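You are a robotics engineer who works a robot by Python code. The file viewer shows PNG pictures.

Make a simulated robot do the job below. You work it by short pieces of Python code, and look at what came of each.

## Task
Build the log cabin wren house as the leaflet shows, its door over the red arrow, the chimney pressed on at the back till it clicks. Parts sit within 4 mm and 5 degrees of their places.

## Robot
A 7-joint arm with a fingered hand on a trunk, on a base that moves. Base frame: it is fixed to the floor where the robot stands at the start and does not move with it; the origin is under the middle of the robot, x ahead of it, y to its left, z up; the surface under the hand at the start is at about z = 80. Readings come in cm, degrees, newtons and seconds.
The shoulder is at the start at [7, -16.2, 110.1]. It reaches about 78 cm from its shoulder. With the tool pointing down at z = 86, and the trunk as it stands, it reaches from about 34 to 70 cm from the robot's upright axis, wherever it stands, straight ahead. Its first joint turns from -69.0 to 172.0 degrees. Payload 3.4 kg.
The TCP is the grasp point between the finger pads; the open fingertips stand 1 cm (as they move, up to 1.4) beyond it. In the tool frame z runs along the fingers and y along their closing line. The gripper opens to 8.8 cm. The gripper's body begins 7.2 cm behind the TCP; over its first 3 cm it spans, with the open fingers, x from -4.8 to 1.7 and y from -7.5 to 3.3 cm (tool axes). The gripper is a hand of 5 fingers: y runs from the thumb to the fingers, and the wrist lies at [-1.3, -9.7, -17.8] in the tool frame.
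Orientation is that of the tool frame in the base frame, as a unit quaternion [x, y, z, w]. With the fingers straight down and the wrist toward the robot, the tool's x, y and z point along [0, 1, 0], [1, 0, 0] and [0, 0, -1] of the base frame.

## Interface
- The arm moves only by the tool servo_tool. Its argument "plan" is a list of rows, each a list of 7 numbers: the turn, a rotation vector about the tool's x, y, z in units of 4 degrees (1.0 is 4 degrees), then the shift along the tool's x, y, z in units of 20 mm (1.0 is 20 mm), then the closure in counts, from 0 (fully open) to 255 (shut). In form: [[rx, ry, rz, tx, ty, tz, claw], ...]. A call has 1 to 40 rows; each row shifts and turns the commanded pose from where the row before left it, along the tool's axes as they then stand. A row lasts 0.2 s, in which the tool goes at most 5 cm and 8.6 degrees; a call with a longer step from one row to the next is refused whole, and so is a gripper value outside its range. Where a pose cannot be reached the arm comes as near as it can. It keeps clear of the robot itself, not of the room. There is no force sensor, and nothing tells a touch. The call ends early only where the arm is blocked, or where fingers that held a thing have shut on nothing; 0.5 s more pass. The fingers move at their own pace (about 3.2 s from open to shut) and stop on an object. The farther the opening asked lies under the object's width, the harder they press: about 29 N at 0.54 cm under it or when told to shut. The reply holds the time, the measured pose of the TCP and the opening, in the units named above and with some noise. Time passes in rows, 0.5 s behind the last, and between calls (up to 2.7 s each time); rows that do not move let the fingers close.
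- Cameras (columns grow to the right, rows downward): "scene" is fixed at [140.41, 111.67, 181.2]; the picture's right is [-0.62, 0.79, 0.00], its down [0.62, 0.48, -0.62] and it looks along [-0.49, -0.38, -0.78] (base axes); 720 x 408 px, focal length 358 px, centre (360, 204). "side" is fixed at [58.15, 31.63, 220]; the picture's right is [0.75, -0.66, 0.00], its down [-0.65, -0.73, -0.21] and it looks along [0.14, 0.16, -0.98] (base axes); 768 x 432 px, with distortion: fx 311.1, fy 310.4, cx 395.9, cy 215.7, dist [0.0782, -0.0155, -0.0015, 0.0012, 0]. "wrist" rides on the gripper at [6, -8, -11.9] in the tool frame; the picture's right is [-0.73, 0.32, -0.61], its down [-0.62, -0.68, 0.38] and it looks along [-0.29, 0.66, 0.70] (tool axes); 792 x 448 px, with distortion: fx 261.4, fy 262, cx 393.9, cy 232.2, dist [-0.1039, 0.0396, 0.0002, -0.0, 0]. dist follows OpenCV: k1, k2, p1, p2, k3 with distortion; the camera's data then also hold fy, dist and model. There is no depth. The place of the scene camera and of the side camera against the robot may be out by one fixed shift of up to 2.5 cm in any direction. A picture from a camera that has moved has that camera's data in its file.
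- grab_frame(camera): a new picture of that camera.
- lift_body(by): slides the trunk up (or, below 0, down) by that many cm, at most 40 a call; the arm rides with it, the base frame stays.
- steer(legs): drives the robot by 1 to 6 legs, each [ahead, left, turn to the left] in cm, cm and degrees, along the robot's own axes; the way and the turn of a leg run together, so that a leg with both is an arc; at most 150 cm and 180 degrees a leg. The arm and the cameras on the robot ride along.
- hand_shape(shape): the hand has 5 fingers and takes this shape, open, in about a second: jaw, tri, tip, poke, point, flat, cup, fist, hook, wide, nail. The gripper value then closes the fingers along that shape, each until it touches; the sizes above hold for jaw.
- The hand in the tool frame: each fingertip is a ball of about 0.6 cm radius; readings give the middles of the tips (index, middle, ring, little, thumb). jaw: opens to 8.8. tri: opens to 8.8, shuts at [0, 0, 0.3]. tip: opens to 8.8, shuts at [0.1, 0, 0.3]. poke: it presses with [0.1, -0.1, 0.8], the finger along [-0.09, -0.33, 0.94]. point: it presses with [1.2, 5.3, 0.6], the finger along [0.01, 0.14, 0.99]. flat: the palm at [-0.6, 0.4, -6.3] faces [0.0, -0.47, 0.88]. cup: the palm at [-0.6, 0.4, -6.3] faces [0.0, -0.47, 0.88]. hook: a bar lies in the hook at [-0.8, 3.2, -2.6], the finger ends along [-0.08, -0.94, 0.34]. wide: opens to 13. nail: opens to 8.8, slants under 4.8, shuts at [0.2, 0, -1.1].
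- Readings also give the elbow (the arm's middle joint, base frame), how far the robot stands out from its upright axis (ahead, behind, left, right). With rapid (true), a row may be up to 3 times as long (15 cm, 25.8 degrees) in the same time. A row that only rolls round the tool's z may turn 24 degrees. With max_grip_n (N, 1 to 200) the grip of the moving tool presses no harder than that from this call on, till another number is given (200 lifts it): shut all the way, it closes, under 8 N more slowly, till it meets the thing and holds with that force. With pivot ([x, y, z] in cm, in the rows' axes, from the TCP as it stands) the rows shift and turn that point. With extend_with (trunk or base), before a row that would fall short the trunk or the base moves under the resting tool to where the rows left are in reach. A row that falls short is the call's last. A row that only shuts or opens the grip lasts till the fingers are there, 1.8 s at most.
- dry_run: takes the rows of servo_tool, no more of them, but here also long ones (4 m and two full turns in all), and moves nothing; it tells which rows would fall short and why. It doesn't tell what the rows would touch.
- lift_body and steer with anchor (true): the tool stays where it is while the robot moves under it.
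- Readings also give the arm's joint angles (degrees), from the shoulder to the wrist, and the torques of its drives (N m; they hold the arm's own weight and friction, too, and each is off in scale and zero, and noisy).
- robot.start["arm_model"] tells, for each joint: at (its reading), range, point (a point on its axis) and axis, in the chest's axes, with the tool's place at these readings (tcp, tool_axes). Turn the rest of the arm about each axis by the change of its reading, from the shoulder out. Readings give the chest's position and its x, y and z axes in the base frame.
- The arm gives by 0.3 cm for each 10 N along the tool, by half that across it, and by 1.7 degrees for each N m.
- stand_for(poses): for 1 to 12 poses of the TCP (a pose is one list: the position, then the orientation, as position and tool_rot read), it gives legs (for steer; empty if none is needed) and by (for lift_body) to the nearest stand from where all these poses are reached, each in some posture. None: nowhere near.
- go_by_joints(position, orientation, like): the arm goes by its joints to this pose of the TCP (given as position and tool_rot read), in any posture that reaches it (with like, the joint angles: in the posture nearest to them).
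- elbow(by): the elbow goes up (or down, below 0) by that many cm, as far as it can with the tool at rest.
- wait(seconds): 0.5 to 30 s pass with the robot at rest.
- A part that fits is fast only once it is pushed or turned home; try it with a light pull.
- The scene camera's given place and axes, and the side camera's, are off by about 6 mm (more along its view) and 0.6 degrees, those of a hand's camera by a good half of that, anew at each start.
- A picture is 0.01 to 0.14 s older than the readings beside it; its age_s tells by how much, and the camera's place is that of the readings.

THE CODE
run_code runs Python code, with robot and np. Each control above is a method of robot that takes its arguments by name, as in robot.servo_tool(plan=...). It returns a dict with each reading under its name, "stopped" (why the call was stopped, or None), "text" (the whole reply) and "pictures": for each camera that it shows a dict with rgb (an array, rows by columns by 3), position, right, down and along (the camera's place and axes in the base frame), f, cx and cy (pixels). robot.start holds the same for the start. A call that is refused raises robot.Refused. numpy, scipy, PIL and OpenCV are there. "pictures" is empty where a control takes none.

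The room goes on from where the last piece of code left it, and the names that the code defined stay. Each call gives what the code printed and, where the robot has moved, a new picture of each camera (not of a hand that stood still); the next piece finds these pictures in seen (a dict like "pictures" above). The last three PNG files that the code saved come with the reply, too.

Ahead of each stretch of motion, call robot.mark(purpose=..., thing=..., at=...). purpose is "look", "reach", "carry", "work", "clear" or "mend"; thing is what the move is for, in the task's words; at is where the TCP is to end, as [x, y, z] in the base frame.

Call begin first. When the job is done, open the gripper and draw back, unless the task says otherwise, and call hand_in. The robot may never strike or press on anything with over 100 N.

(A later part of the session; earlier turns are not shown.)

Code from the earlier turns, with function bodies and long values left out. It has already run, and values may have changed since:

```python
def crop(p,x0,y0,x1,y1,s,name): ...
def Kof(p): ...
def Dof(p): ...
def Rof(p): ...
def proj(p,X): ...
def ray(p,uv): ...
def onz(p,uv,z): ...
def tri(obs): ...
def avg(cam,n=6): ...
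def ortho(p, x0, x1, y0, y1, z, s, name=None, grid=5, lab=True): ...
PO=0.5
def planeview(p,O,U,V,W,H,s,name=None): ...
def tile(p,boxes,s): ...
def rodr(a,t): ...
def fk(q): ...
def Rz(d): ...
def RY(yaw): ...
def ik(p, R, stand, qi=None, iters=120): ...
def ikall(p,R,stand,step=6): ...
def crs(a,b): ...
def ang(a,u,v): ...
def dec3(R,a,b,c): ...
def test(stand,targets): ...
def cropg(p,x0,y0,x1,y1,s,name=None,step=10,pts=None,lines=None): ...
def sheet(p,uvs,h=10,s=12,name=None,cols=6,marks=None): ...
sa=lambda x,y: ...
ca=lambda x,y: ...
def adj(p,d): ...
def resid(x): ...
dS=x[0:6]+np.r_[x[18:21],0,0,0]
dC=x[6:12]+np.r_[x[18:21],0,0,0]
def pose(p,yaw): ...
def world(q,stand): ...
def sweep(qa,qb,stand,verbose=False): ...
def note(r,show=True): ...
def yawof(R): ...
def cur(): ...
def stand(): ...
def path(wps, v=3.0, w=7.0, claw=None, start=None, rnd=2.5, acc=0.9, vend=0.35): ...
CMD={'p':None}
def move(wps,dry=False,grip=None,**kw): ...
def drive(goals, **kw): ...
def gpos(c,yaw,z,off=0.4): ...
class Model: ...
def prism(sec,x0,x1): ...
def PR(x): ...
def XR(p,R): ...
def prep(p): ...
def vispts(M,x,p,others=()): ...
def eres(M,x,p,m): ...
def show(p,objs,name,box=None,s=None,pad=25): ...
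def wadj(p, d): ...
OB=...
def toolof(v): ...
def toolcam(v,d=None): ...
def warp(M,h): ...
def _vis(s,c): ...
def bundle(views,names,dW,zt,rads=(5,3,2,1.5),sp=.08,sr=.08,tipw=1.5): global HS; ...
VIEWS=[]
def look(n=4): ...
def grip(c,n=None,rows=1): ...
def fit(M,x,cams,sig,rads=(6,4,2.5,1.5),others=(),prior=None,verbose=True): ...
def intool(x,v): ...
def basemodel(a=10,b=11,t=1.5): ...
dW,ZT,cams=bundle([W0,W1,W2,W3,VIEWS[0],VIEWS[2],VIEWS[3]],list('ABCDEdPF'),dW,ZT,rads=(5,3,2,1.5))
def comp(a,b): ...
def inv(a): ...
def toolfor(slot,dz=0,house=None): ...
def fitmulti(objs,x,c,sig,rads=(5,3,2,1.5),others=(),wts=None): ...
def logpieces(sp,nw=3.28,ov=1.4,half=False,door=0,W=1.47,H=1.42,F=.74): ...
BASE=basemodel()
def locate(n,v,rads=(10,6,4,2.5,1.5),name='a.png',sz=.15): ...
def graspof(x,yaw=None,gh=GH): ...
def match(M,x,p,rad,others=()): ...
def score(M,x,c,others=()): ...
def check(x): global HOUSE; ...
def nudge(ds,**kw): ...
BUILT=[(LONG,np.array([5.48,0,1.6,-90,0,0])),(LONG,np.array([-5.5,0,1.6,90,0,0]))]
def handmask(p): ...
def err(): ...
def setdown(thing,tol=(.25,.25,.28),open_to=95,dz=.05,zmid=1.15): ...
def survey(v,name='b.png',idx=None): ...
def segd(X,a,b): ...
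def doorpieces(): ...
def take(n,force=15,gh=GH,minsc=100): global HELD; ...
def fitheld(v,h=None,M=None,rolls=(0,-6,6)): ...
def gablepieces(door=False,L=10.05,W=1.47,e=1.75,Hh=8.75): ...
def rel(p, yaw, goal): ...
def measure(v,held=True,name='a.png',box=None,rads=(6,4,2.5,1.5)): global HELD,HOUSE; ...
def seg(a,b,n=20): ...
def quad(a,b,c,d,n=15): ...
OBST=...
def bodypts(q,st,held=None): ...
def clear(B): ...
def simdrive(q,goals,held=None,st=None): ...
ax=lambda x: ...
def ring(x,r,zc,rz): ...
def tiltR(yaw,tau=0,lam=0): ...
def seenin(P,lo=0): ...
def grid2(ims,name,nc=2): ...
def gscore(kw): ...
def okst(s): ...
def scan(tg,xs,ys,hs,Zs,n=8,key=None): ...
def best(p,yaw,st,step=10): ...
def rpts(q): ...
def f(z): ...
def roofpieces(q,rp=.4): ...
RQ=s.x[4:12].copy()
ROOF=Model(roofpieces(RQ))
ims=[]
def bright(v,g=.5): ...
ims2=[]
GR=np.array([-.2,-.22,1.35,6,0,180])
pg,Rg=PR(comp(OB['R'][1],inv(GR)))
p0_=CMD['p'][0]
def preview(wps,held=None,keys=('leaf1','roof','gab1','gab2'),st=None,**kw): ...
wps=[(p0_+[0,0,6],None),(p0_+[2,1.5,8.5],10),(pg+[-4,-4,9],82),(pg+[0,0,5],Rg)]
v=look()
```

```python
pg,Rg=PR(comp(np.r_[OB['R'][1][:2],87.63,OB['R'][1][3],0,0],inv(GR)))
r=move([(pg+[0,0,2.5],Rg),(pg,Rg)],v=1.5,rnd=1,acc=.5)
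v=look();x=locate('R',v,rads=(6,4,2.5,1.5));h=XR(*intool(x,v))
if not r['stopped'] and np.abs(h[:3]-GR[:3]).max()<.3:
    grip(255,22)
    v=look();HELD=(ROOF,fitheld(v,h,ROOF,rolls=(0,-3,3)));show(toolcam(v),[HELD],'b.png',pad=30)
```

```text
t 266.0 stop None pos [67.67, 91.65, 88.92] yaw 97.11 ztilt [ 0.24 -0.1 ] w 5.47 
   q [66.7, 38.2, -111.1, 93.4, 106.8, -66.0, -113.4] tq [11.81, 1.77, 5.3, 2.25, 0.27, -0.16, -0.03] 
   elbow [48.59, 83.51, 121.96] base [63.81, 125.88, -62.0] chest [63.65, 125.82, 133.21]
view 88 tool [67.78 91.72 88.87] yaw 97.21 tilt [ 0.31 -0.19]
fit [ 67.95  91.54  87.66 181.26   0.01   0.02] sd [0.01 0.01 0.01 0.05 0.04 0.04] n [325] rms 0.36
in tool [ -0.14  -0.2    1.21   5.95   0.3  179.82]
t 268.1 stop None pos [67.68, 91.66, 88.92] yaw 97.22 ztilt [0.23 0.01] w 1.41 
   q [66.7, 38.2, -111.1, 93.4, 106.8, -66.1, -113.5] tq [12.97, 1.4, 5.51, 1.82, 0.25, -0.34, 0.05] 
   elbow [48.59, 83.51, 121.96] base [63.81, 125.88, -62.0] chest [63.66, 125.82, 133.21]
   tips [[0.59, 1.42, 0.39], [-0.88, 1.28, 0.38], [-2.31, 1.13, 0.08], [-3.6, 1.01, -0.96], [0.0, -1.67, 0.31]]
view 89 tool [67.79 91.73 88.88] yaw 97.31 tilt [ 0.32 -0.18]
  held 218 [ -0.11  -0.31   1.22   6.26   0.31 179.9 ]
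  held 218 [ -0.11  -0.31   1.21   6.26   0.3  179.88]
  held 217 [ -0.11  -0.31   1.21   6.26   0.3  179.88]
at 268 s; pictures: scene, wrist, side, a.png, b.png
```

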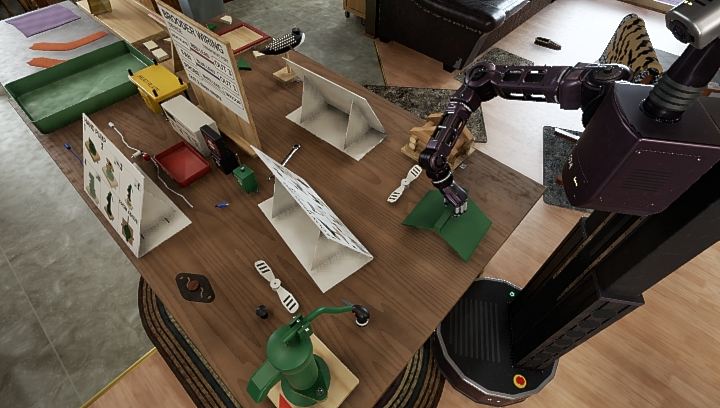

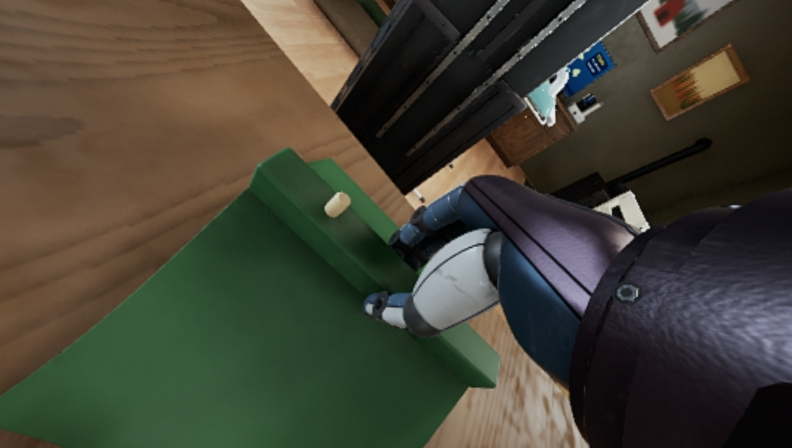

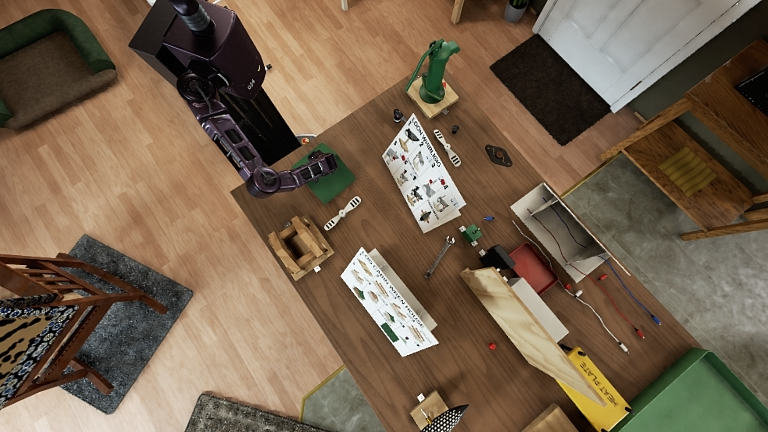

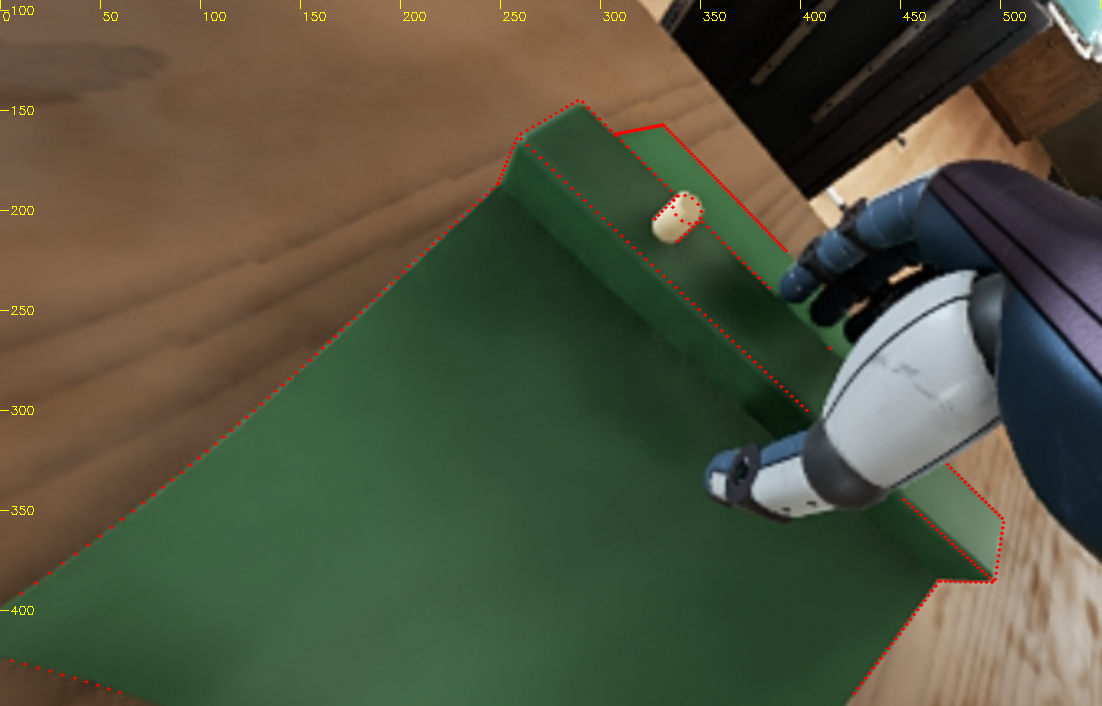

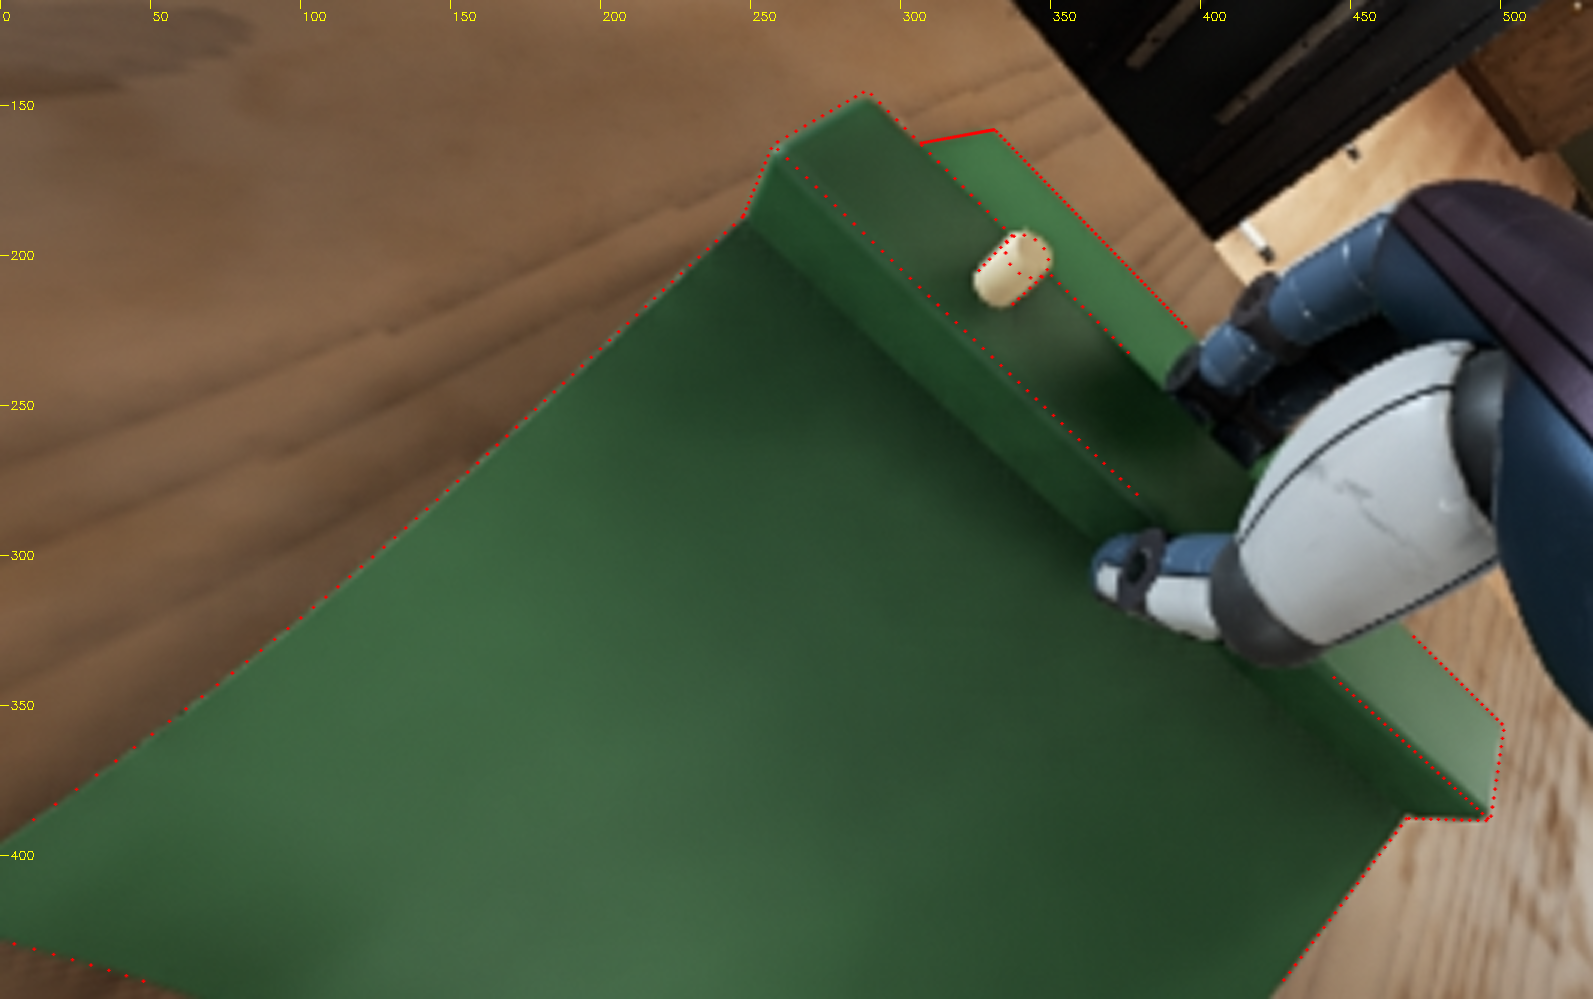

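```python
from scipy.spatial import cKDTree
HOUSE=np.array([39.22,70.70,81.47,-4.64,0,0]);SLOT=[0,-.01,14.24,0,0,0]
def wpts(M,x): t,R=PR(x);return M.P@R.T+t
HP=cKDTree(np.vstack([wpts(M,comp(HOUSE,o)) for M,o in BUILT]));LP=cKDTree(OBST['leaf1'][0])
d=rpts(RQ);RS=np.vstack([quad(d['na'],d['fa'],d['f'+k+'b'],d['n'+k+'b'],25) for k in 'LR'])
p,R=toolfor(SLOT,3.0);p0_=CMD['p'][0];print(p,yawof(R))
wps=[(p0_+[0,0,3.5],None),([65,87,99],75),([59,78,106],20),([50,73,108],-35),(p+[2,.5,5],-80),(p,R)]
kw=dict(v=2.5,w=6.5,acc=.5,rnd=2.5)
rows,tr=path(wps,start=CMD['p'],**kw);print(len(rows))
for P_,R_ in tr[::2]:
    t,Q=PR(comp(XR(P_,R_),HELD[1]));W=RS@Q.T+t;b=best(P_,R_,stand());c=clear(bodypts(b[2],stand()))
    print(P_.round(),round(yawof(R_)),'m',round(b[0]),b[2].round(),'house %.1f leaf %.1f arm-leaf %.1f col %.1f'%(HP.query(W)[0].min(),LP.query(W)[0].min(),c['leaf1'],np.linalg.norm(W[:,:2]-stand()[:2],axis=1).min()))
move(wps,dry=True,**kw)
```

```text
[39.34 70.38 99.92] -88.37627812815063
35
[68. 92. 89.] 97 m 19 [  71.   37. -117.   94.  111.  -62. -115.] house 10.8 leaf 32.8 arm-leaf 29.5 col 22.6
[68. 91. 92.] 97 m 18 [  82.   35. -129.   98.  120.  -57. -117.] house 10.3 leaf 32.0 arm-leaf 29.7 col 22.9
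[66. 89. 96.] 86 m 18 [  88.   42. -129.  102.  124.  -56. -113.] house 6.9 leaf 30.6 arm-leaf 27.7 col 23.9
[65. 87. 99.] 74 m 18 [  84.   54. -116.  103.  121.  -63. -103.] house 3.8 leaf 27.9 arm-leaf 25.5 col 24.9
[ 63.  85. 101.] 61 m 21 [  87.   60. -117.  103.  124.  -60.  -98.] house 3.0 leaf 23.4 arm-leaf 24.4 col 26.4
[ 62.  83. 102.] 48 m 24 [  91.   65. -118.  103.  126.  -57.  -92.] house 3.8 leaf 19.5 arm-leaf 24.3 col 28.7
[ 61.  80. 104.] 35 m 25 [  97.   70. -122.  104.  128.  -54.  -85.] house 3.9 leaf 17.4 arm-leaf 24.6 col 31.8
[ 59.  78. 106.] 22 m 24 [ 78.  76. -96. 104. 119. -57. -71.] house 2.9 leaf 17.1 arm-leaf 23.8 col 35.6
[ 57.  77. 106.] 9 m 29 [ 77.  81. -94. 105. 117. -52. -62.] house 2.1 leaf 18.5 arm-leaf 22.7 col 39.1
[ 55.  76. 107.] -3 m 33 [ 71.  86. -87. 107. 113. -48. -51.] house 2.7 leaf 16.7 arm-leaf 21.9 col 41.5
[ 53.  75. 107.] -16 m 35 [ -7.  89.  -9. 109. 107. -43. -38.] house 4.2 leaf 13.4 arm-leaf 20.2 col 42.0
[ 51.  74. 108.] -29 m 34 [  95.   93. -111.  110.   98.  -40.  -23.] house 3.9 leaf 10.1 arm-leaf 19.2 col 41.5
[ 49.  73. 108.] -42 m 32 [  95.   96. -111.  112.   87.  -39.   -6.] house 5.0 leaf 9.8 arm-leaf 19.2 col 41.2
[ 46.  72. 107.] -55 m 31 [ 47.  99. -71. 113.  75. -30.  17.] house 5.6 leaf 11.9 arm-leaf 20.0 col 41.6
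[ 44.  71. 106.] -68 m 31 [ 58.  99. -83. 113.  61. -33.  38.] house 6.2 leaf 12.5 arm-leaf 20.6 col 42.6
[ 41.  71. 104.] -80 m 32 [ 69.  99. -95. 112.  49. -37.  55.] house 5.6 leaf 10.9 arm-leaf 20.9 col 44.5
[ 40.  71. 101.] -86 m 35 [ 29.  97. -65. 109.  38. -33.  74.] house 3.6 leaf 9.7 arm-leaf 20.6 col 45.7
[ 39.  70. 100.] -88 m 37 [ 35.  95. -72. 107.  35. -34.  78.] house 2.4 leaf 9.3 arm-leaf 20.4 col 46.3
35 every row is in reach
fingertips at the last pose, as now bent (base frame): [[39.7, 69.0, 99.7], [38.2, 69.0, 99.8], [36.8, 69.2, 100.0], [35.5, 69.3, 101.1], [39.2, 72.0, 99.8]]
at 268 s; pictures: scene, wrist, side
```

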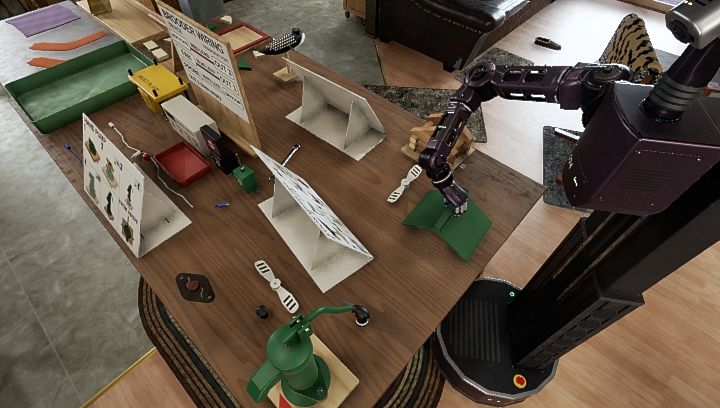

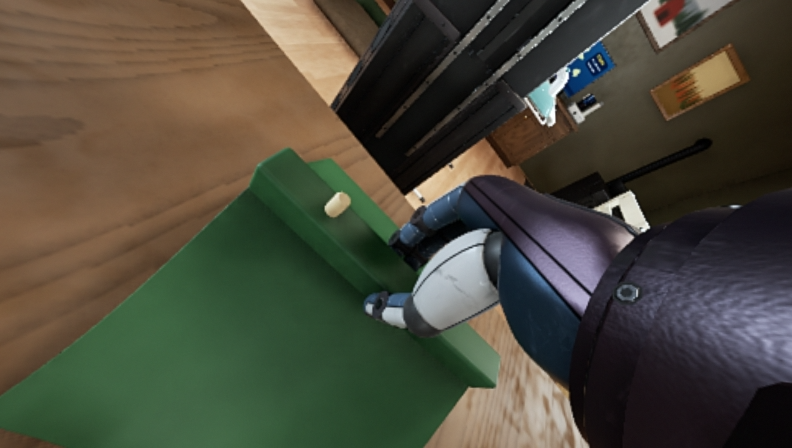

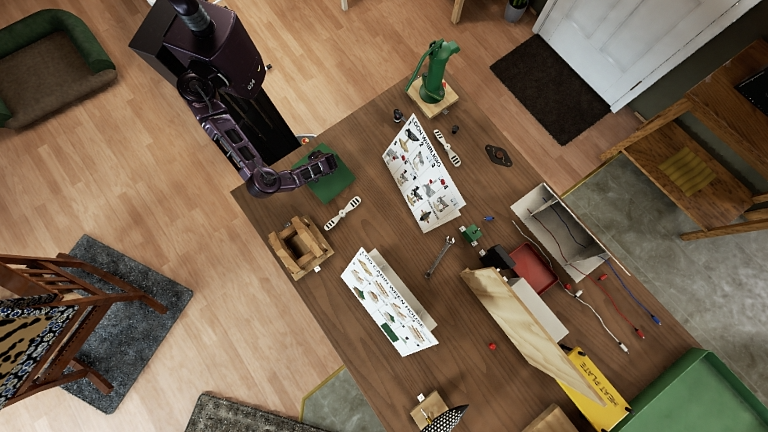

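```python
robot.mark(purpose='carry',thing='roof',at=toolfor(SLOT,0)[0].tolist())
r=move([(p0_+[0,0,3.5],None),([67.5,90.5,96],92)],v=2,acc=.4,vend=.3)
h0=HELD[1].copy();v=look();HELD=(ROOF,fitheld(v,rolls=(0,-4,4)))
dh=HELD[1]-h0;print(dh)
if not r['stopped'] and np.abs(dh[:3]).max()<.25 and np.abs(dh[3:]).max()<3.5:
    p,R=toolfor(SLOT,3.0)
    wps=[([66,86,103],72),([60,78,109],20),([50,73,110],-35),(p+[2,.5,6],-80),(p,R)]
    r=move(wps,**kw)
    v=look();HELD=(ROOF,fitheld(v,rolls=(0,-4,4)));print(err())
    show(wadj(v,dW),[(ROOF,comp(XR(*toolof(v)),HELD[1]))]+[(M,comp(HOUSE,o)) for M,o in [(BASE,np.zeros(6))]+BUILT],'a.png')
else: show(toolcam(v),[HELD],'b.png',pad=30)
```

```text
t 270.3 stop None pos [67.4, 90.16, 96.04] yaw 91.83 ztilt [0. 0.] w 1.37 
   q [75.2, 44.8, -109.0, 102.7, 111.5, -69.7, -105.9] tq [12.51, 0.65, 6.79, 1.48, 0.61, -0.29, -0.07] 
   elbow [45.83, 82.55, 126.06] base [63.81, 125.88, -62.0] chest [63.62, 125.61, 133.01]
view 90 tool [67.51 90.33 96.02] yaw 91.96 tilt [-0.1  -0.03]
  held 229 [ -0.21  -0.32   1.25  10.54  -0.05 180.3 ]
  held 228 [ -0.21  -0.32   1.24  10.55  -0.05 180.3 ]
  held 217 [ -0.2   -0.29   1.27  10.79  -0.29 180.2 ]
[-0.1  -0.01  0.03  4.28 -0.36  0.4 ]
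at 270 s; pictures: scene, wrist, side, b.png
```

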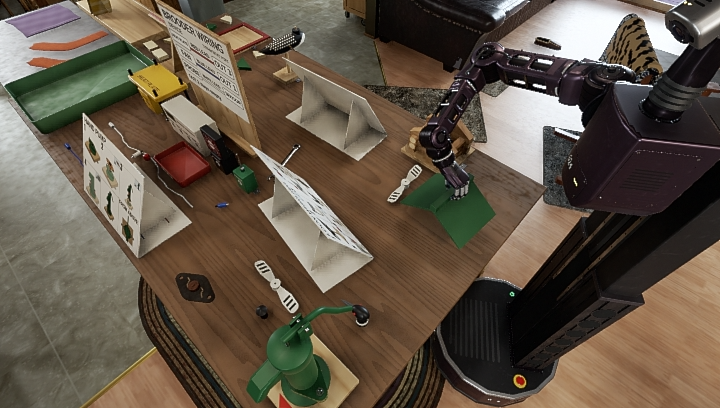

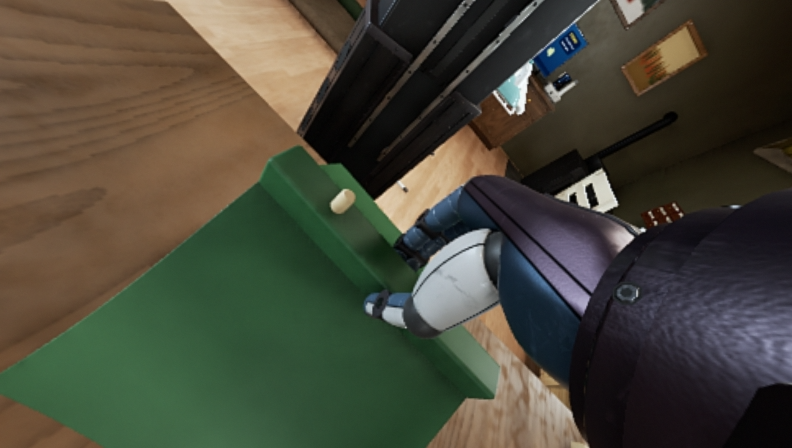

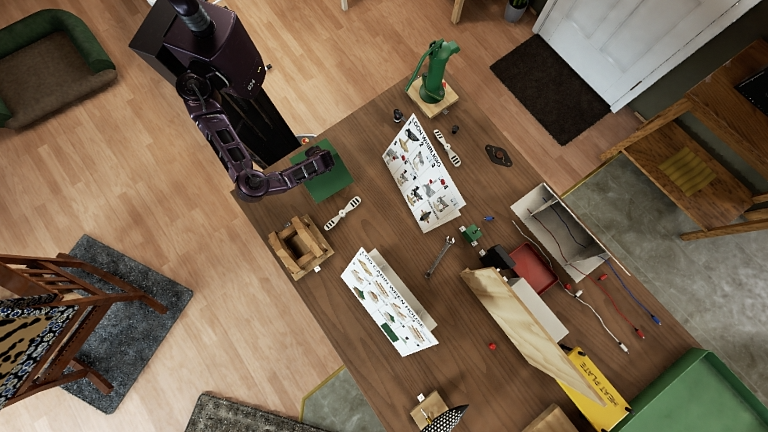

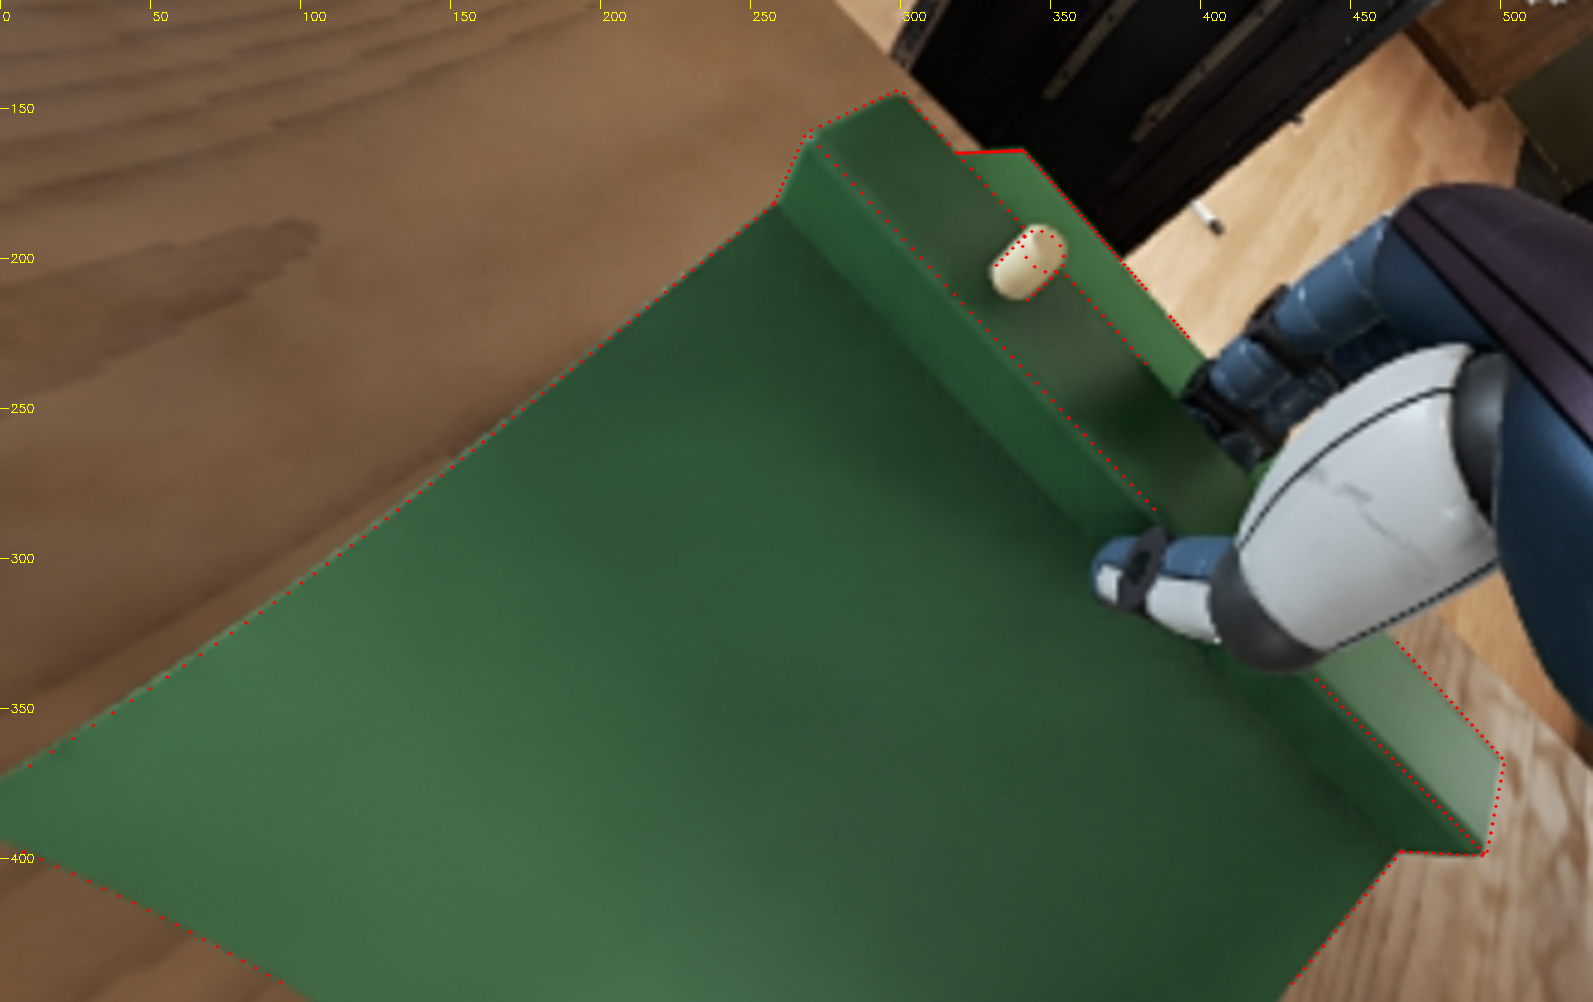

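```python
p,R=toolfor(SLOT,3.0)
wps=[([66,86,103],76),([60,78,109],24),([50,73,110],-31),(p+[2,.5,6],-76),(p,R)]
r=move(wps,**kw)
v=look();HELD=(ROOF,fitheld(v,rolls=(0,-4,4)));print(err())
show(wadj(v,dW),[(ROOF,comp(XR(*toolof(v)),HELD[1]))]+[(M,comp(HOUSE,o)) for M,o in [(BASE,np.zeros(6))]+BUILT],'a.png')
```

```text
t 277.2 stop None pos [39.15, 70.43, 100.01] yaw -84.15 ztilt [-0.11 -0.12] w 1.36 
   q [81.0, 96.8, -113.4, 107.7, 40.8, -33.9, 63.9] tq [4.81, 2.44, 8.39, 0.98, -0.42, 0.29, -0.06] 
   elbow [24.65, 98.38, 131.86] base [63.81, 125.88, -62.0] chest [63.42, 125.64, 132.71]
view 91 tool [39.2  70.52 99.95] yaw -84.03 tilt [-0.1  -0.08]
  held 260 [ -0.13  -0.39   1.29   8.34   0.05 179.39]
  held 260 [ -0.13  -0.39   1.29   8.34   0.05 179.39]
  held 259 [ -0.13  -0.39   1.28   8.34   0.05 179.39]
(array([-0.21,  0.18, 17.2 ,  2.26,  0.04, -0.7 ]), array([-0.21,  0.19,  2.96,  2.26,  0.04, -0.7 ]))
at 277 s; pictures: scene, wrist, side, a.png
```

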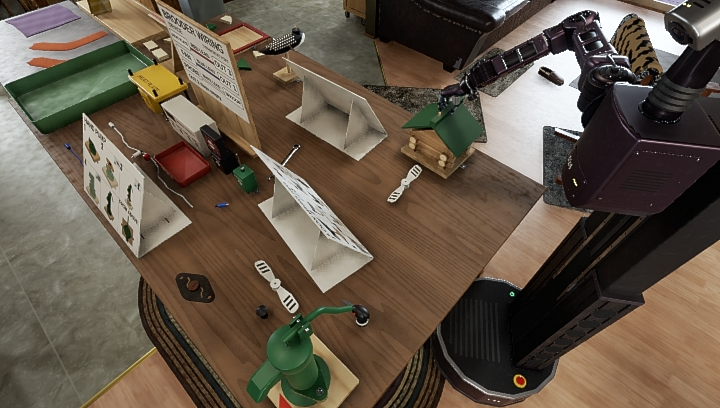

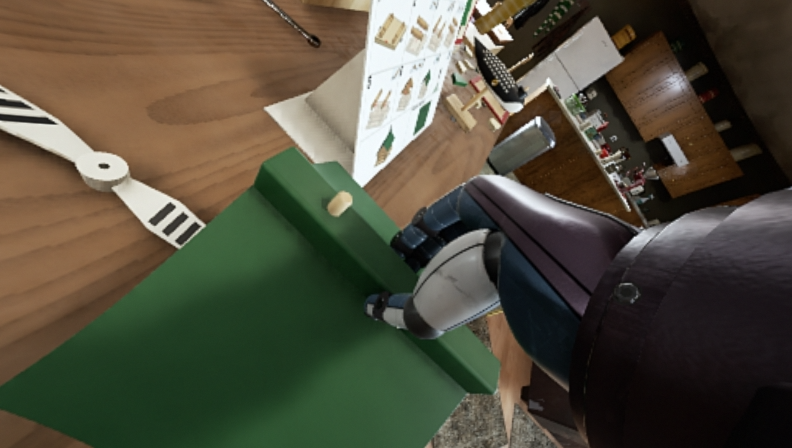

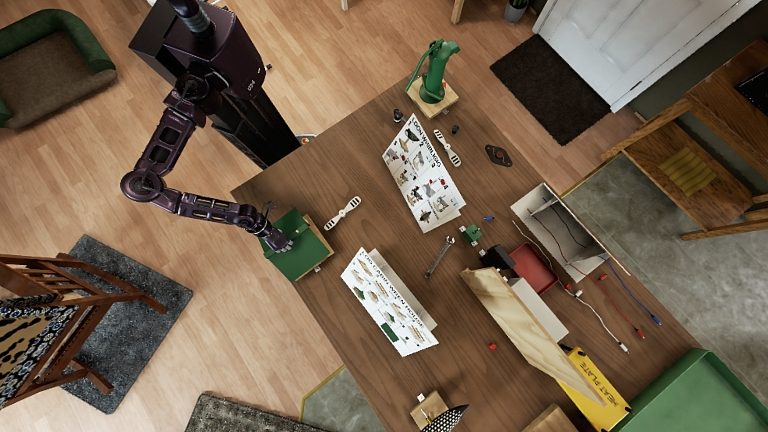

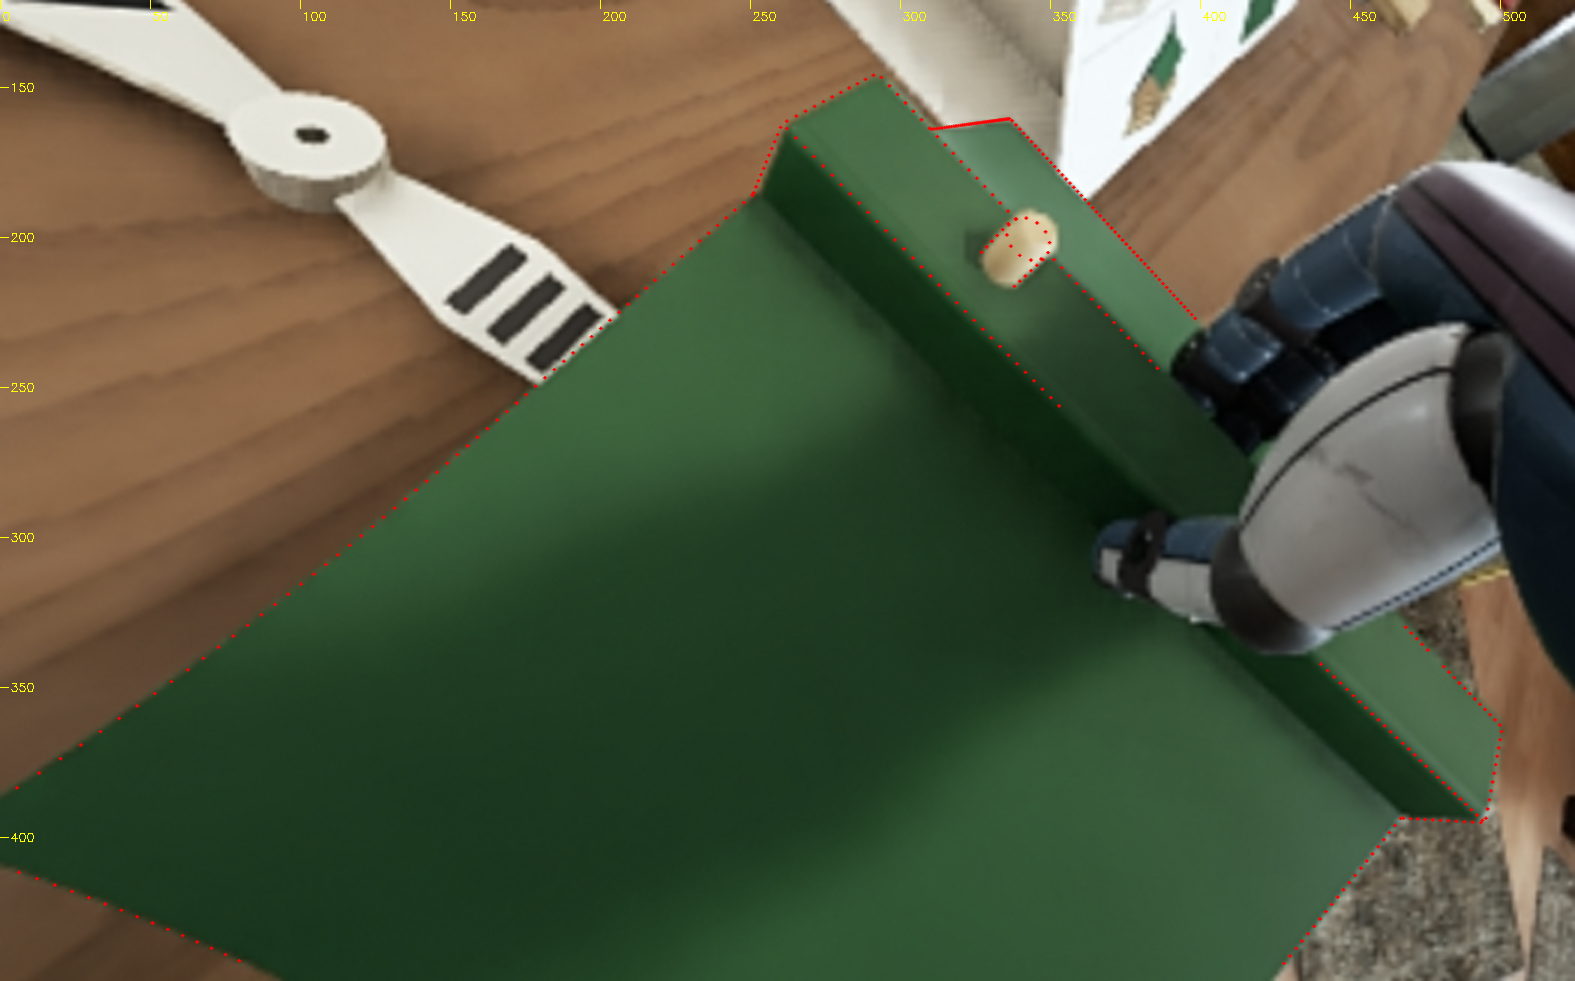

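```python
def darkc(v,uv,r=7):
    x0,y0=int(uv[0])-r,int(uv[1])-r;g=v['rgb'][y0:y0+2*r+1,x0:x0+2*r+1].mean(2);w=np.clip(np.percentile(g,70)*.8-g,0,None);Y,X=np.mgrid[:2*r+1,:2*r+1]
    return np.array([(w*X).sum()/w.sum()+x0+PO,(w*Y).sum()/w.sum()+y0+PO])
HF={57:[39.14,70.71,81.54,-4.68,.32,-.02],58:[39.28,70.64,81.52,-4.67,.18,-.06],60:[39.3,70.6,81.57,-4.66,.26,-.13],83:[39.3,70.76,81.29,-4.49,.01,.2],84:[39.21,70.71,81.43,-4.59,.09,.05],73:[39.16,70.67,81.44,-4.58,.07,.08],66:[39.2,70.7,81.63,-4.69,.12,-.13]}
def inhouse(c,H):
    t,R=PR(np.array(H));c=dict(c);c['position']=R.T@(np.array(c['position'])-t)
    for k in ('right','down','along'): c[k]=R.T@np.array(c[k])
    return c
obs=[(inhouse(wadj(VIEWS[i],dW),HF[i]),darkc(VIEWS[i],uv,r)) for i,uv,r in ((57,(154,65),6),(60,(153,47),6),(83,(383.5,203.5),3),(84,(388,203),3),(73,(392.5,185),3),(66,(514,357),3))]
hub,res=tri(obs);print(hub,res)
def hubfix(v):
    c=wadj(v,dW);t,R=PR(HOUSE);w=R@hub+t;uv=darkc(v,proj(c,w)[0]);return onz(c,uv,w[2])[0]-w
print('landmark offset',hubfix(VIEWS[91]))
def fixedcheck(xr,names=('b.png','c.png'),extra=()):
    for cam,dd,n in (('side',dS,names[0]),('scene',dC,names[1])):
        c=adj(avg(cam,10),dd)
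        H=fitmulti([(BASE,np.zeros(6))]+BUILT[:10],HOUSE,c,[.5,.5,.02,.1,.05,.05],others=[(ROOF,xr)],rads=(3,2,1.5))
        x=fit(ROOF,xr,c,[.5,.5,.02,1,.3,.3],rads=(3,2,1.5));print(cam,'roof in house',comp(inv(H),x))
        show(c,[(ROOF,x)]+[(M,comp(H,o)) for M,o in [(BASE,np.zeros(6))]+BUILT[:10]],n,pad=8)
fixedcheck(comp(XR(*CMD['p']),HELD[1]))
```

```text
[23.07  1.71  0.76] [0.01 0.04 0.02 0.05 0.04 0.04]
landmark offset [-0.19  0.12  0.  ]
house [39.12 70.62 81.47 -4.63 -0.    0.  ] sd [0.06 0.07 0.02 0.1  0.05 0.05] n [489, 24, 0, 55, 5, 0, 0, 54, 0, 0, 0] rms 0.15
fit [39.15 70.51 98.67 -2.5   0.21 -0.52] sd [0.05 0.05 0.02 0.33 0.28 0.26] n [844] rms 0.16
side roof in house [ 0.05 -0.12 17.2   2.12  0.21 -0.52]
house [39.11 70.59 81.47 -4.65  0.01  0.  ] sd [0.06 0.05 0.02 0.1  0.05 0.05] n [521, 113, 52, 68, 63, 19, 113, 77, 85, 0, 233] rms 0.23
fit [39.36 70.61 98.67 -2.56  0.24 -0.77] sd [0.08 0.06 0.02 0.35 0.25 0.24] n [821] rms 0.15
scene roof in house [ 0.24  0.05 17.2   2.08  0.23 -0.77]
at 277 s; pictures: b.png, c.png
```

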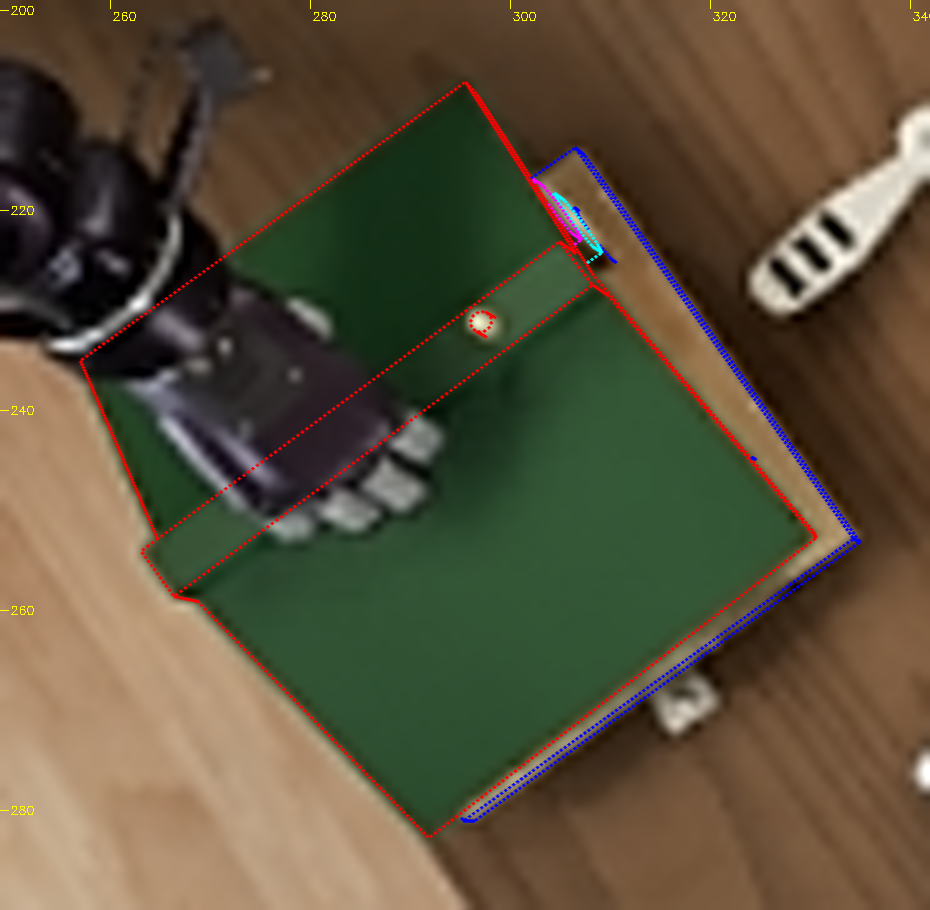

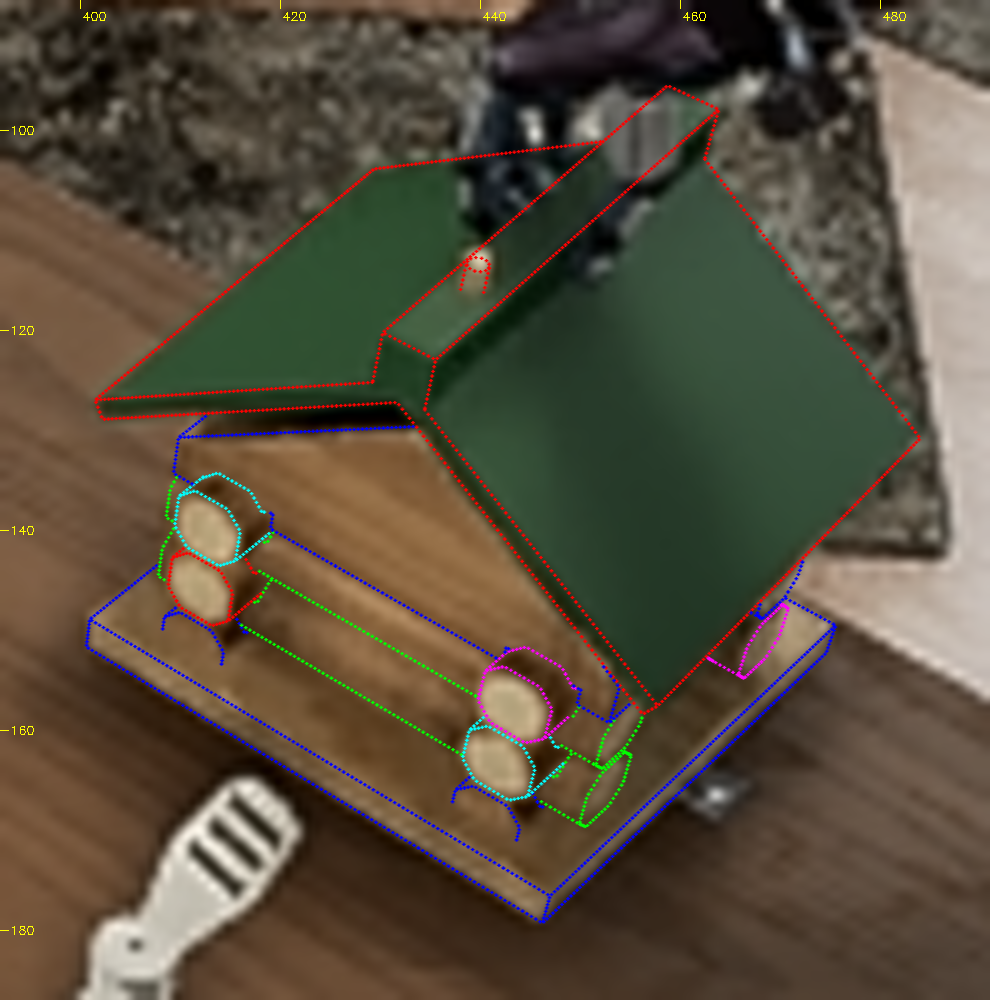

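```python
HOUSE=np.array([39.04,70.86,81.53,-4.64,0,0])
p,R=toolfor(SLOT,.08)
r=move([(p+[0,0,1.5],R),(p,R)],v=.6,acc=.25,vend=.12,rnd=.3,w=2)
v=look();HELD=(ROOF,fitheld(v,rolls=(0,-4,4)));print(err());print('landmark',hubfix(v))
fixedcheck(comp(XR(*CMD['p']),HELD[1]))
```

```text
t 278.9 stop None pos [39.36, 70.43, 97.24] yaw -86.45 ztilt [-0.12  0.23] w 1.35 
   q [79.0, 93.0, -117.1, 104.9, 32.9, -32.2, 75.3] tq [4.93, 2.63, 7.19, 0.31, -0.57, 0.18, -0.07] 
   elbow [25.61, 96.88, 131.08] base [63.81, 125.88, -62.0] chest [63.44, 125.64, 132.71]
view 92 tool [39.38 70.44 97.24] yaw -86.52 tilt [0.01 0.3 ]
  held 248 [ -0.13  -0.38   1.28   8.47   0.24 179.42]
  held 248 [ -0.13  -0.38   1.28   8.47   0.24 179.42]
  held 248 [ -0.13  -0.38   1.28   8.47   0.24 179.42]
(array([ 0.19, -0.02, 14.43, -0.35, -0.22, -0.28]), array([ 0.19, -0.01,  0.19, -0.35, -0.22, -0.28]))
landmark [ 0.1  -0.15  0.  ]
house [39.14 70.63 81.53 -4.63 -0.    0.  ] sd [0.07 0.08 0.02 0.1  0.05 0.05] n [483, 0, 0, 26, 0, 0, 0, 0, 0, 0, 0] rms 0.15
fit [39.3  70.43 95.96 -4.92 -0.09 -0.17] sd [0.05 0.06 0.02 0.35 0.29 0.26] n [830] rms 0.18
side roof in house [ 0.18 -0.19 14.43 -0.29 -0.09 -0.17]
house [39.08 70.62 81.53 -4.64  0.   -0.  ] sd [0.06 0.06 0.02 0.1  0.05 0.05] n [519, 97, 28, 67, 63, 0, 80, 62, 76, 0, 68] rms 0.23
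fit [39.63 70.62 95.96 -5.38  0.   -0.23] sd [0.08 0.06 0.02 0.37 0.25 0.24] n [811] rms 0.19
scene roof in house [ 0.55  0.05 14.43 -0.73 -0.   -0.23]
at 279 s; pictures: scene, wrist, side, b.png, c.png
```

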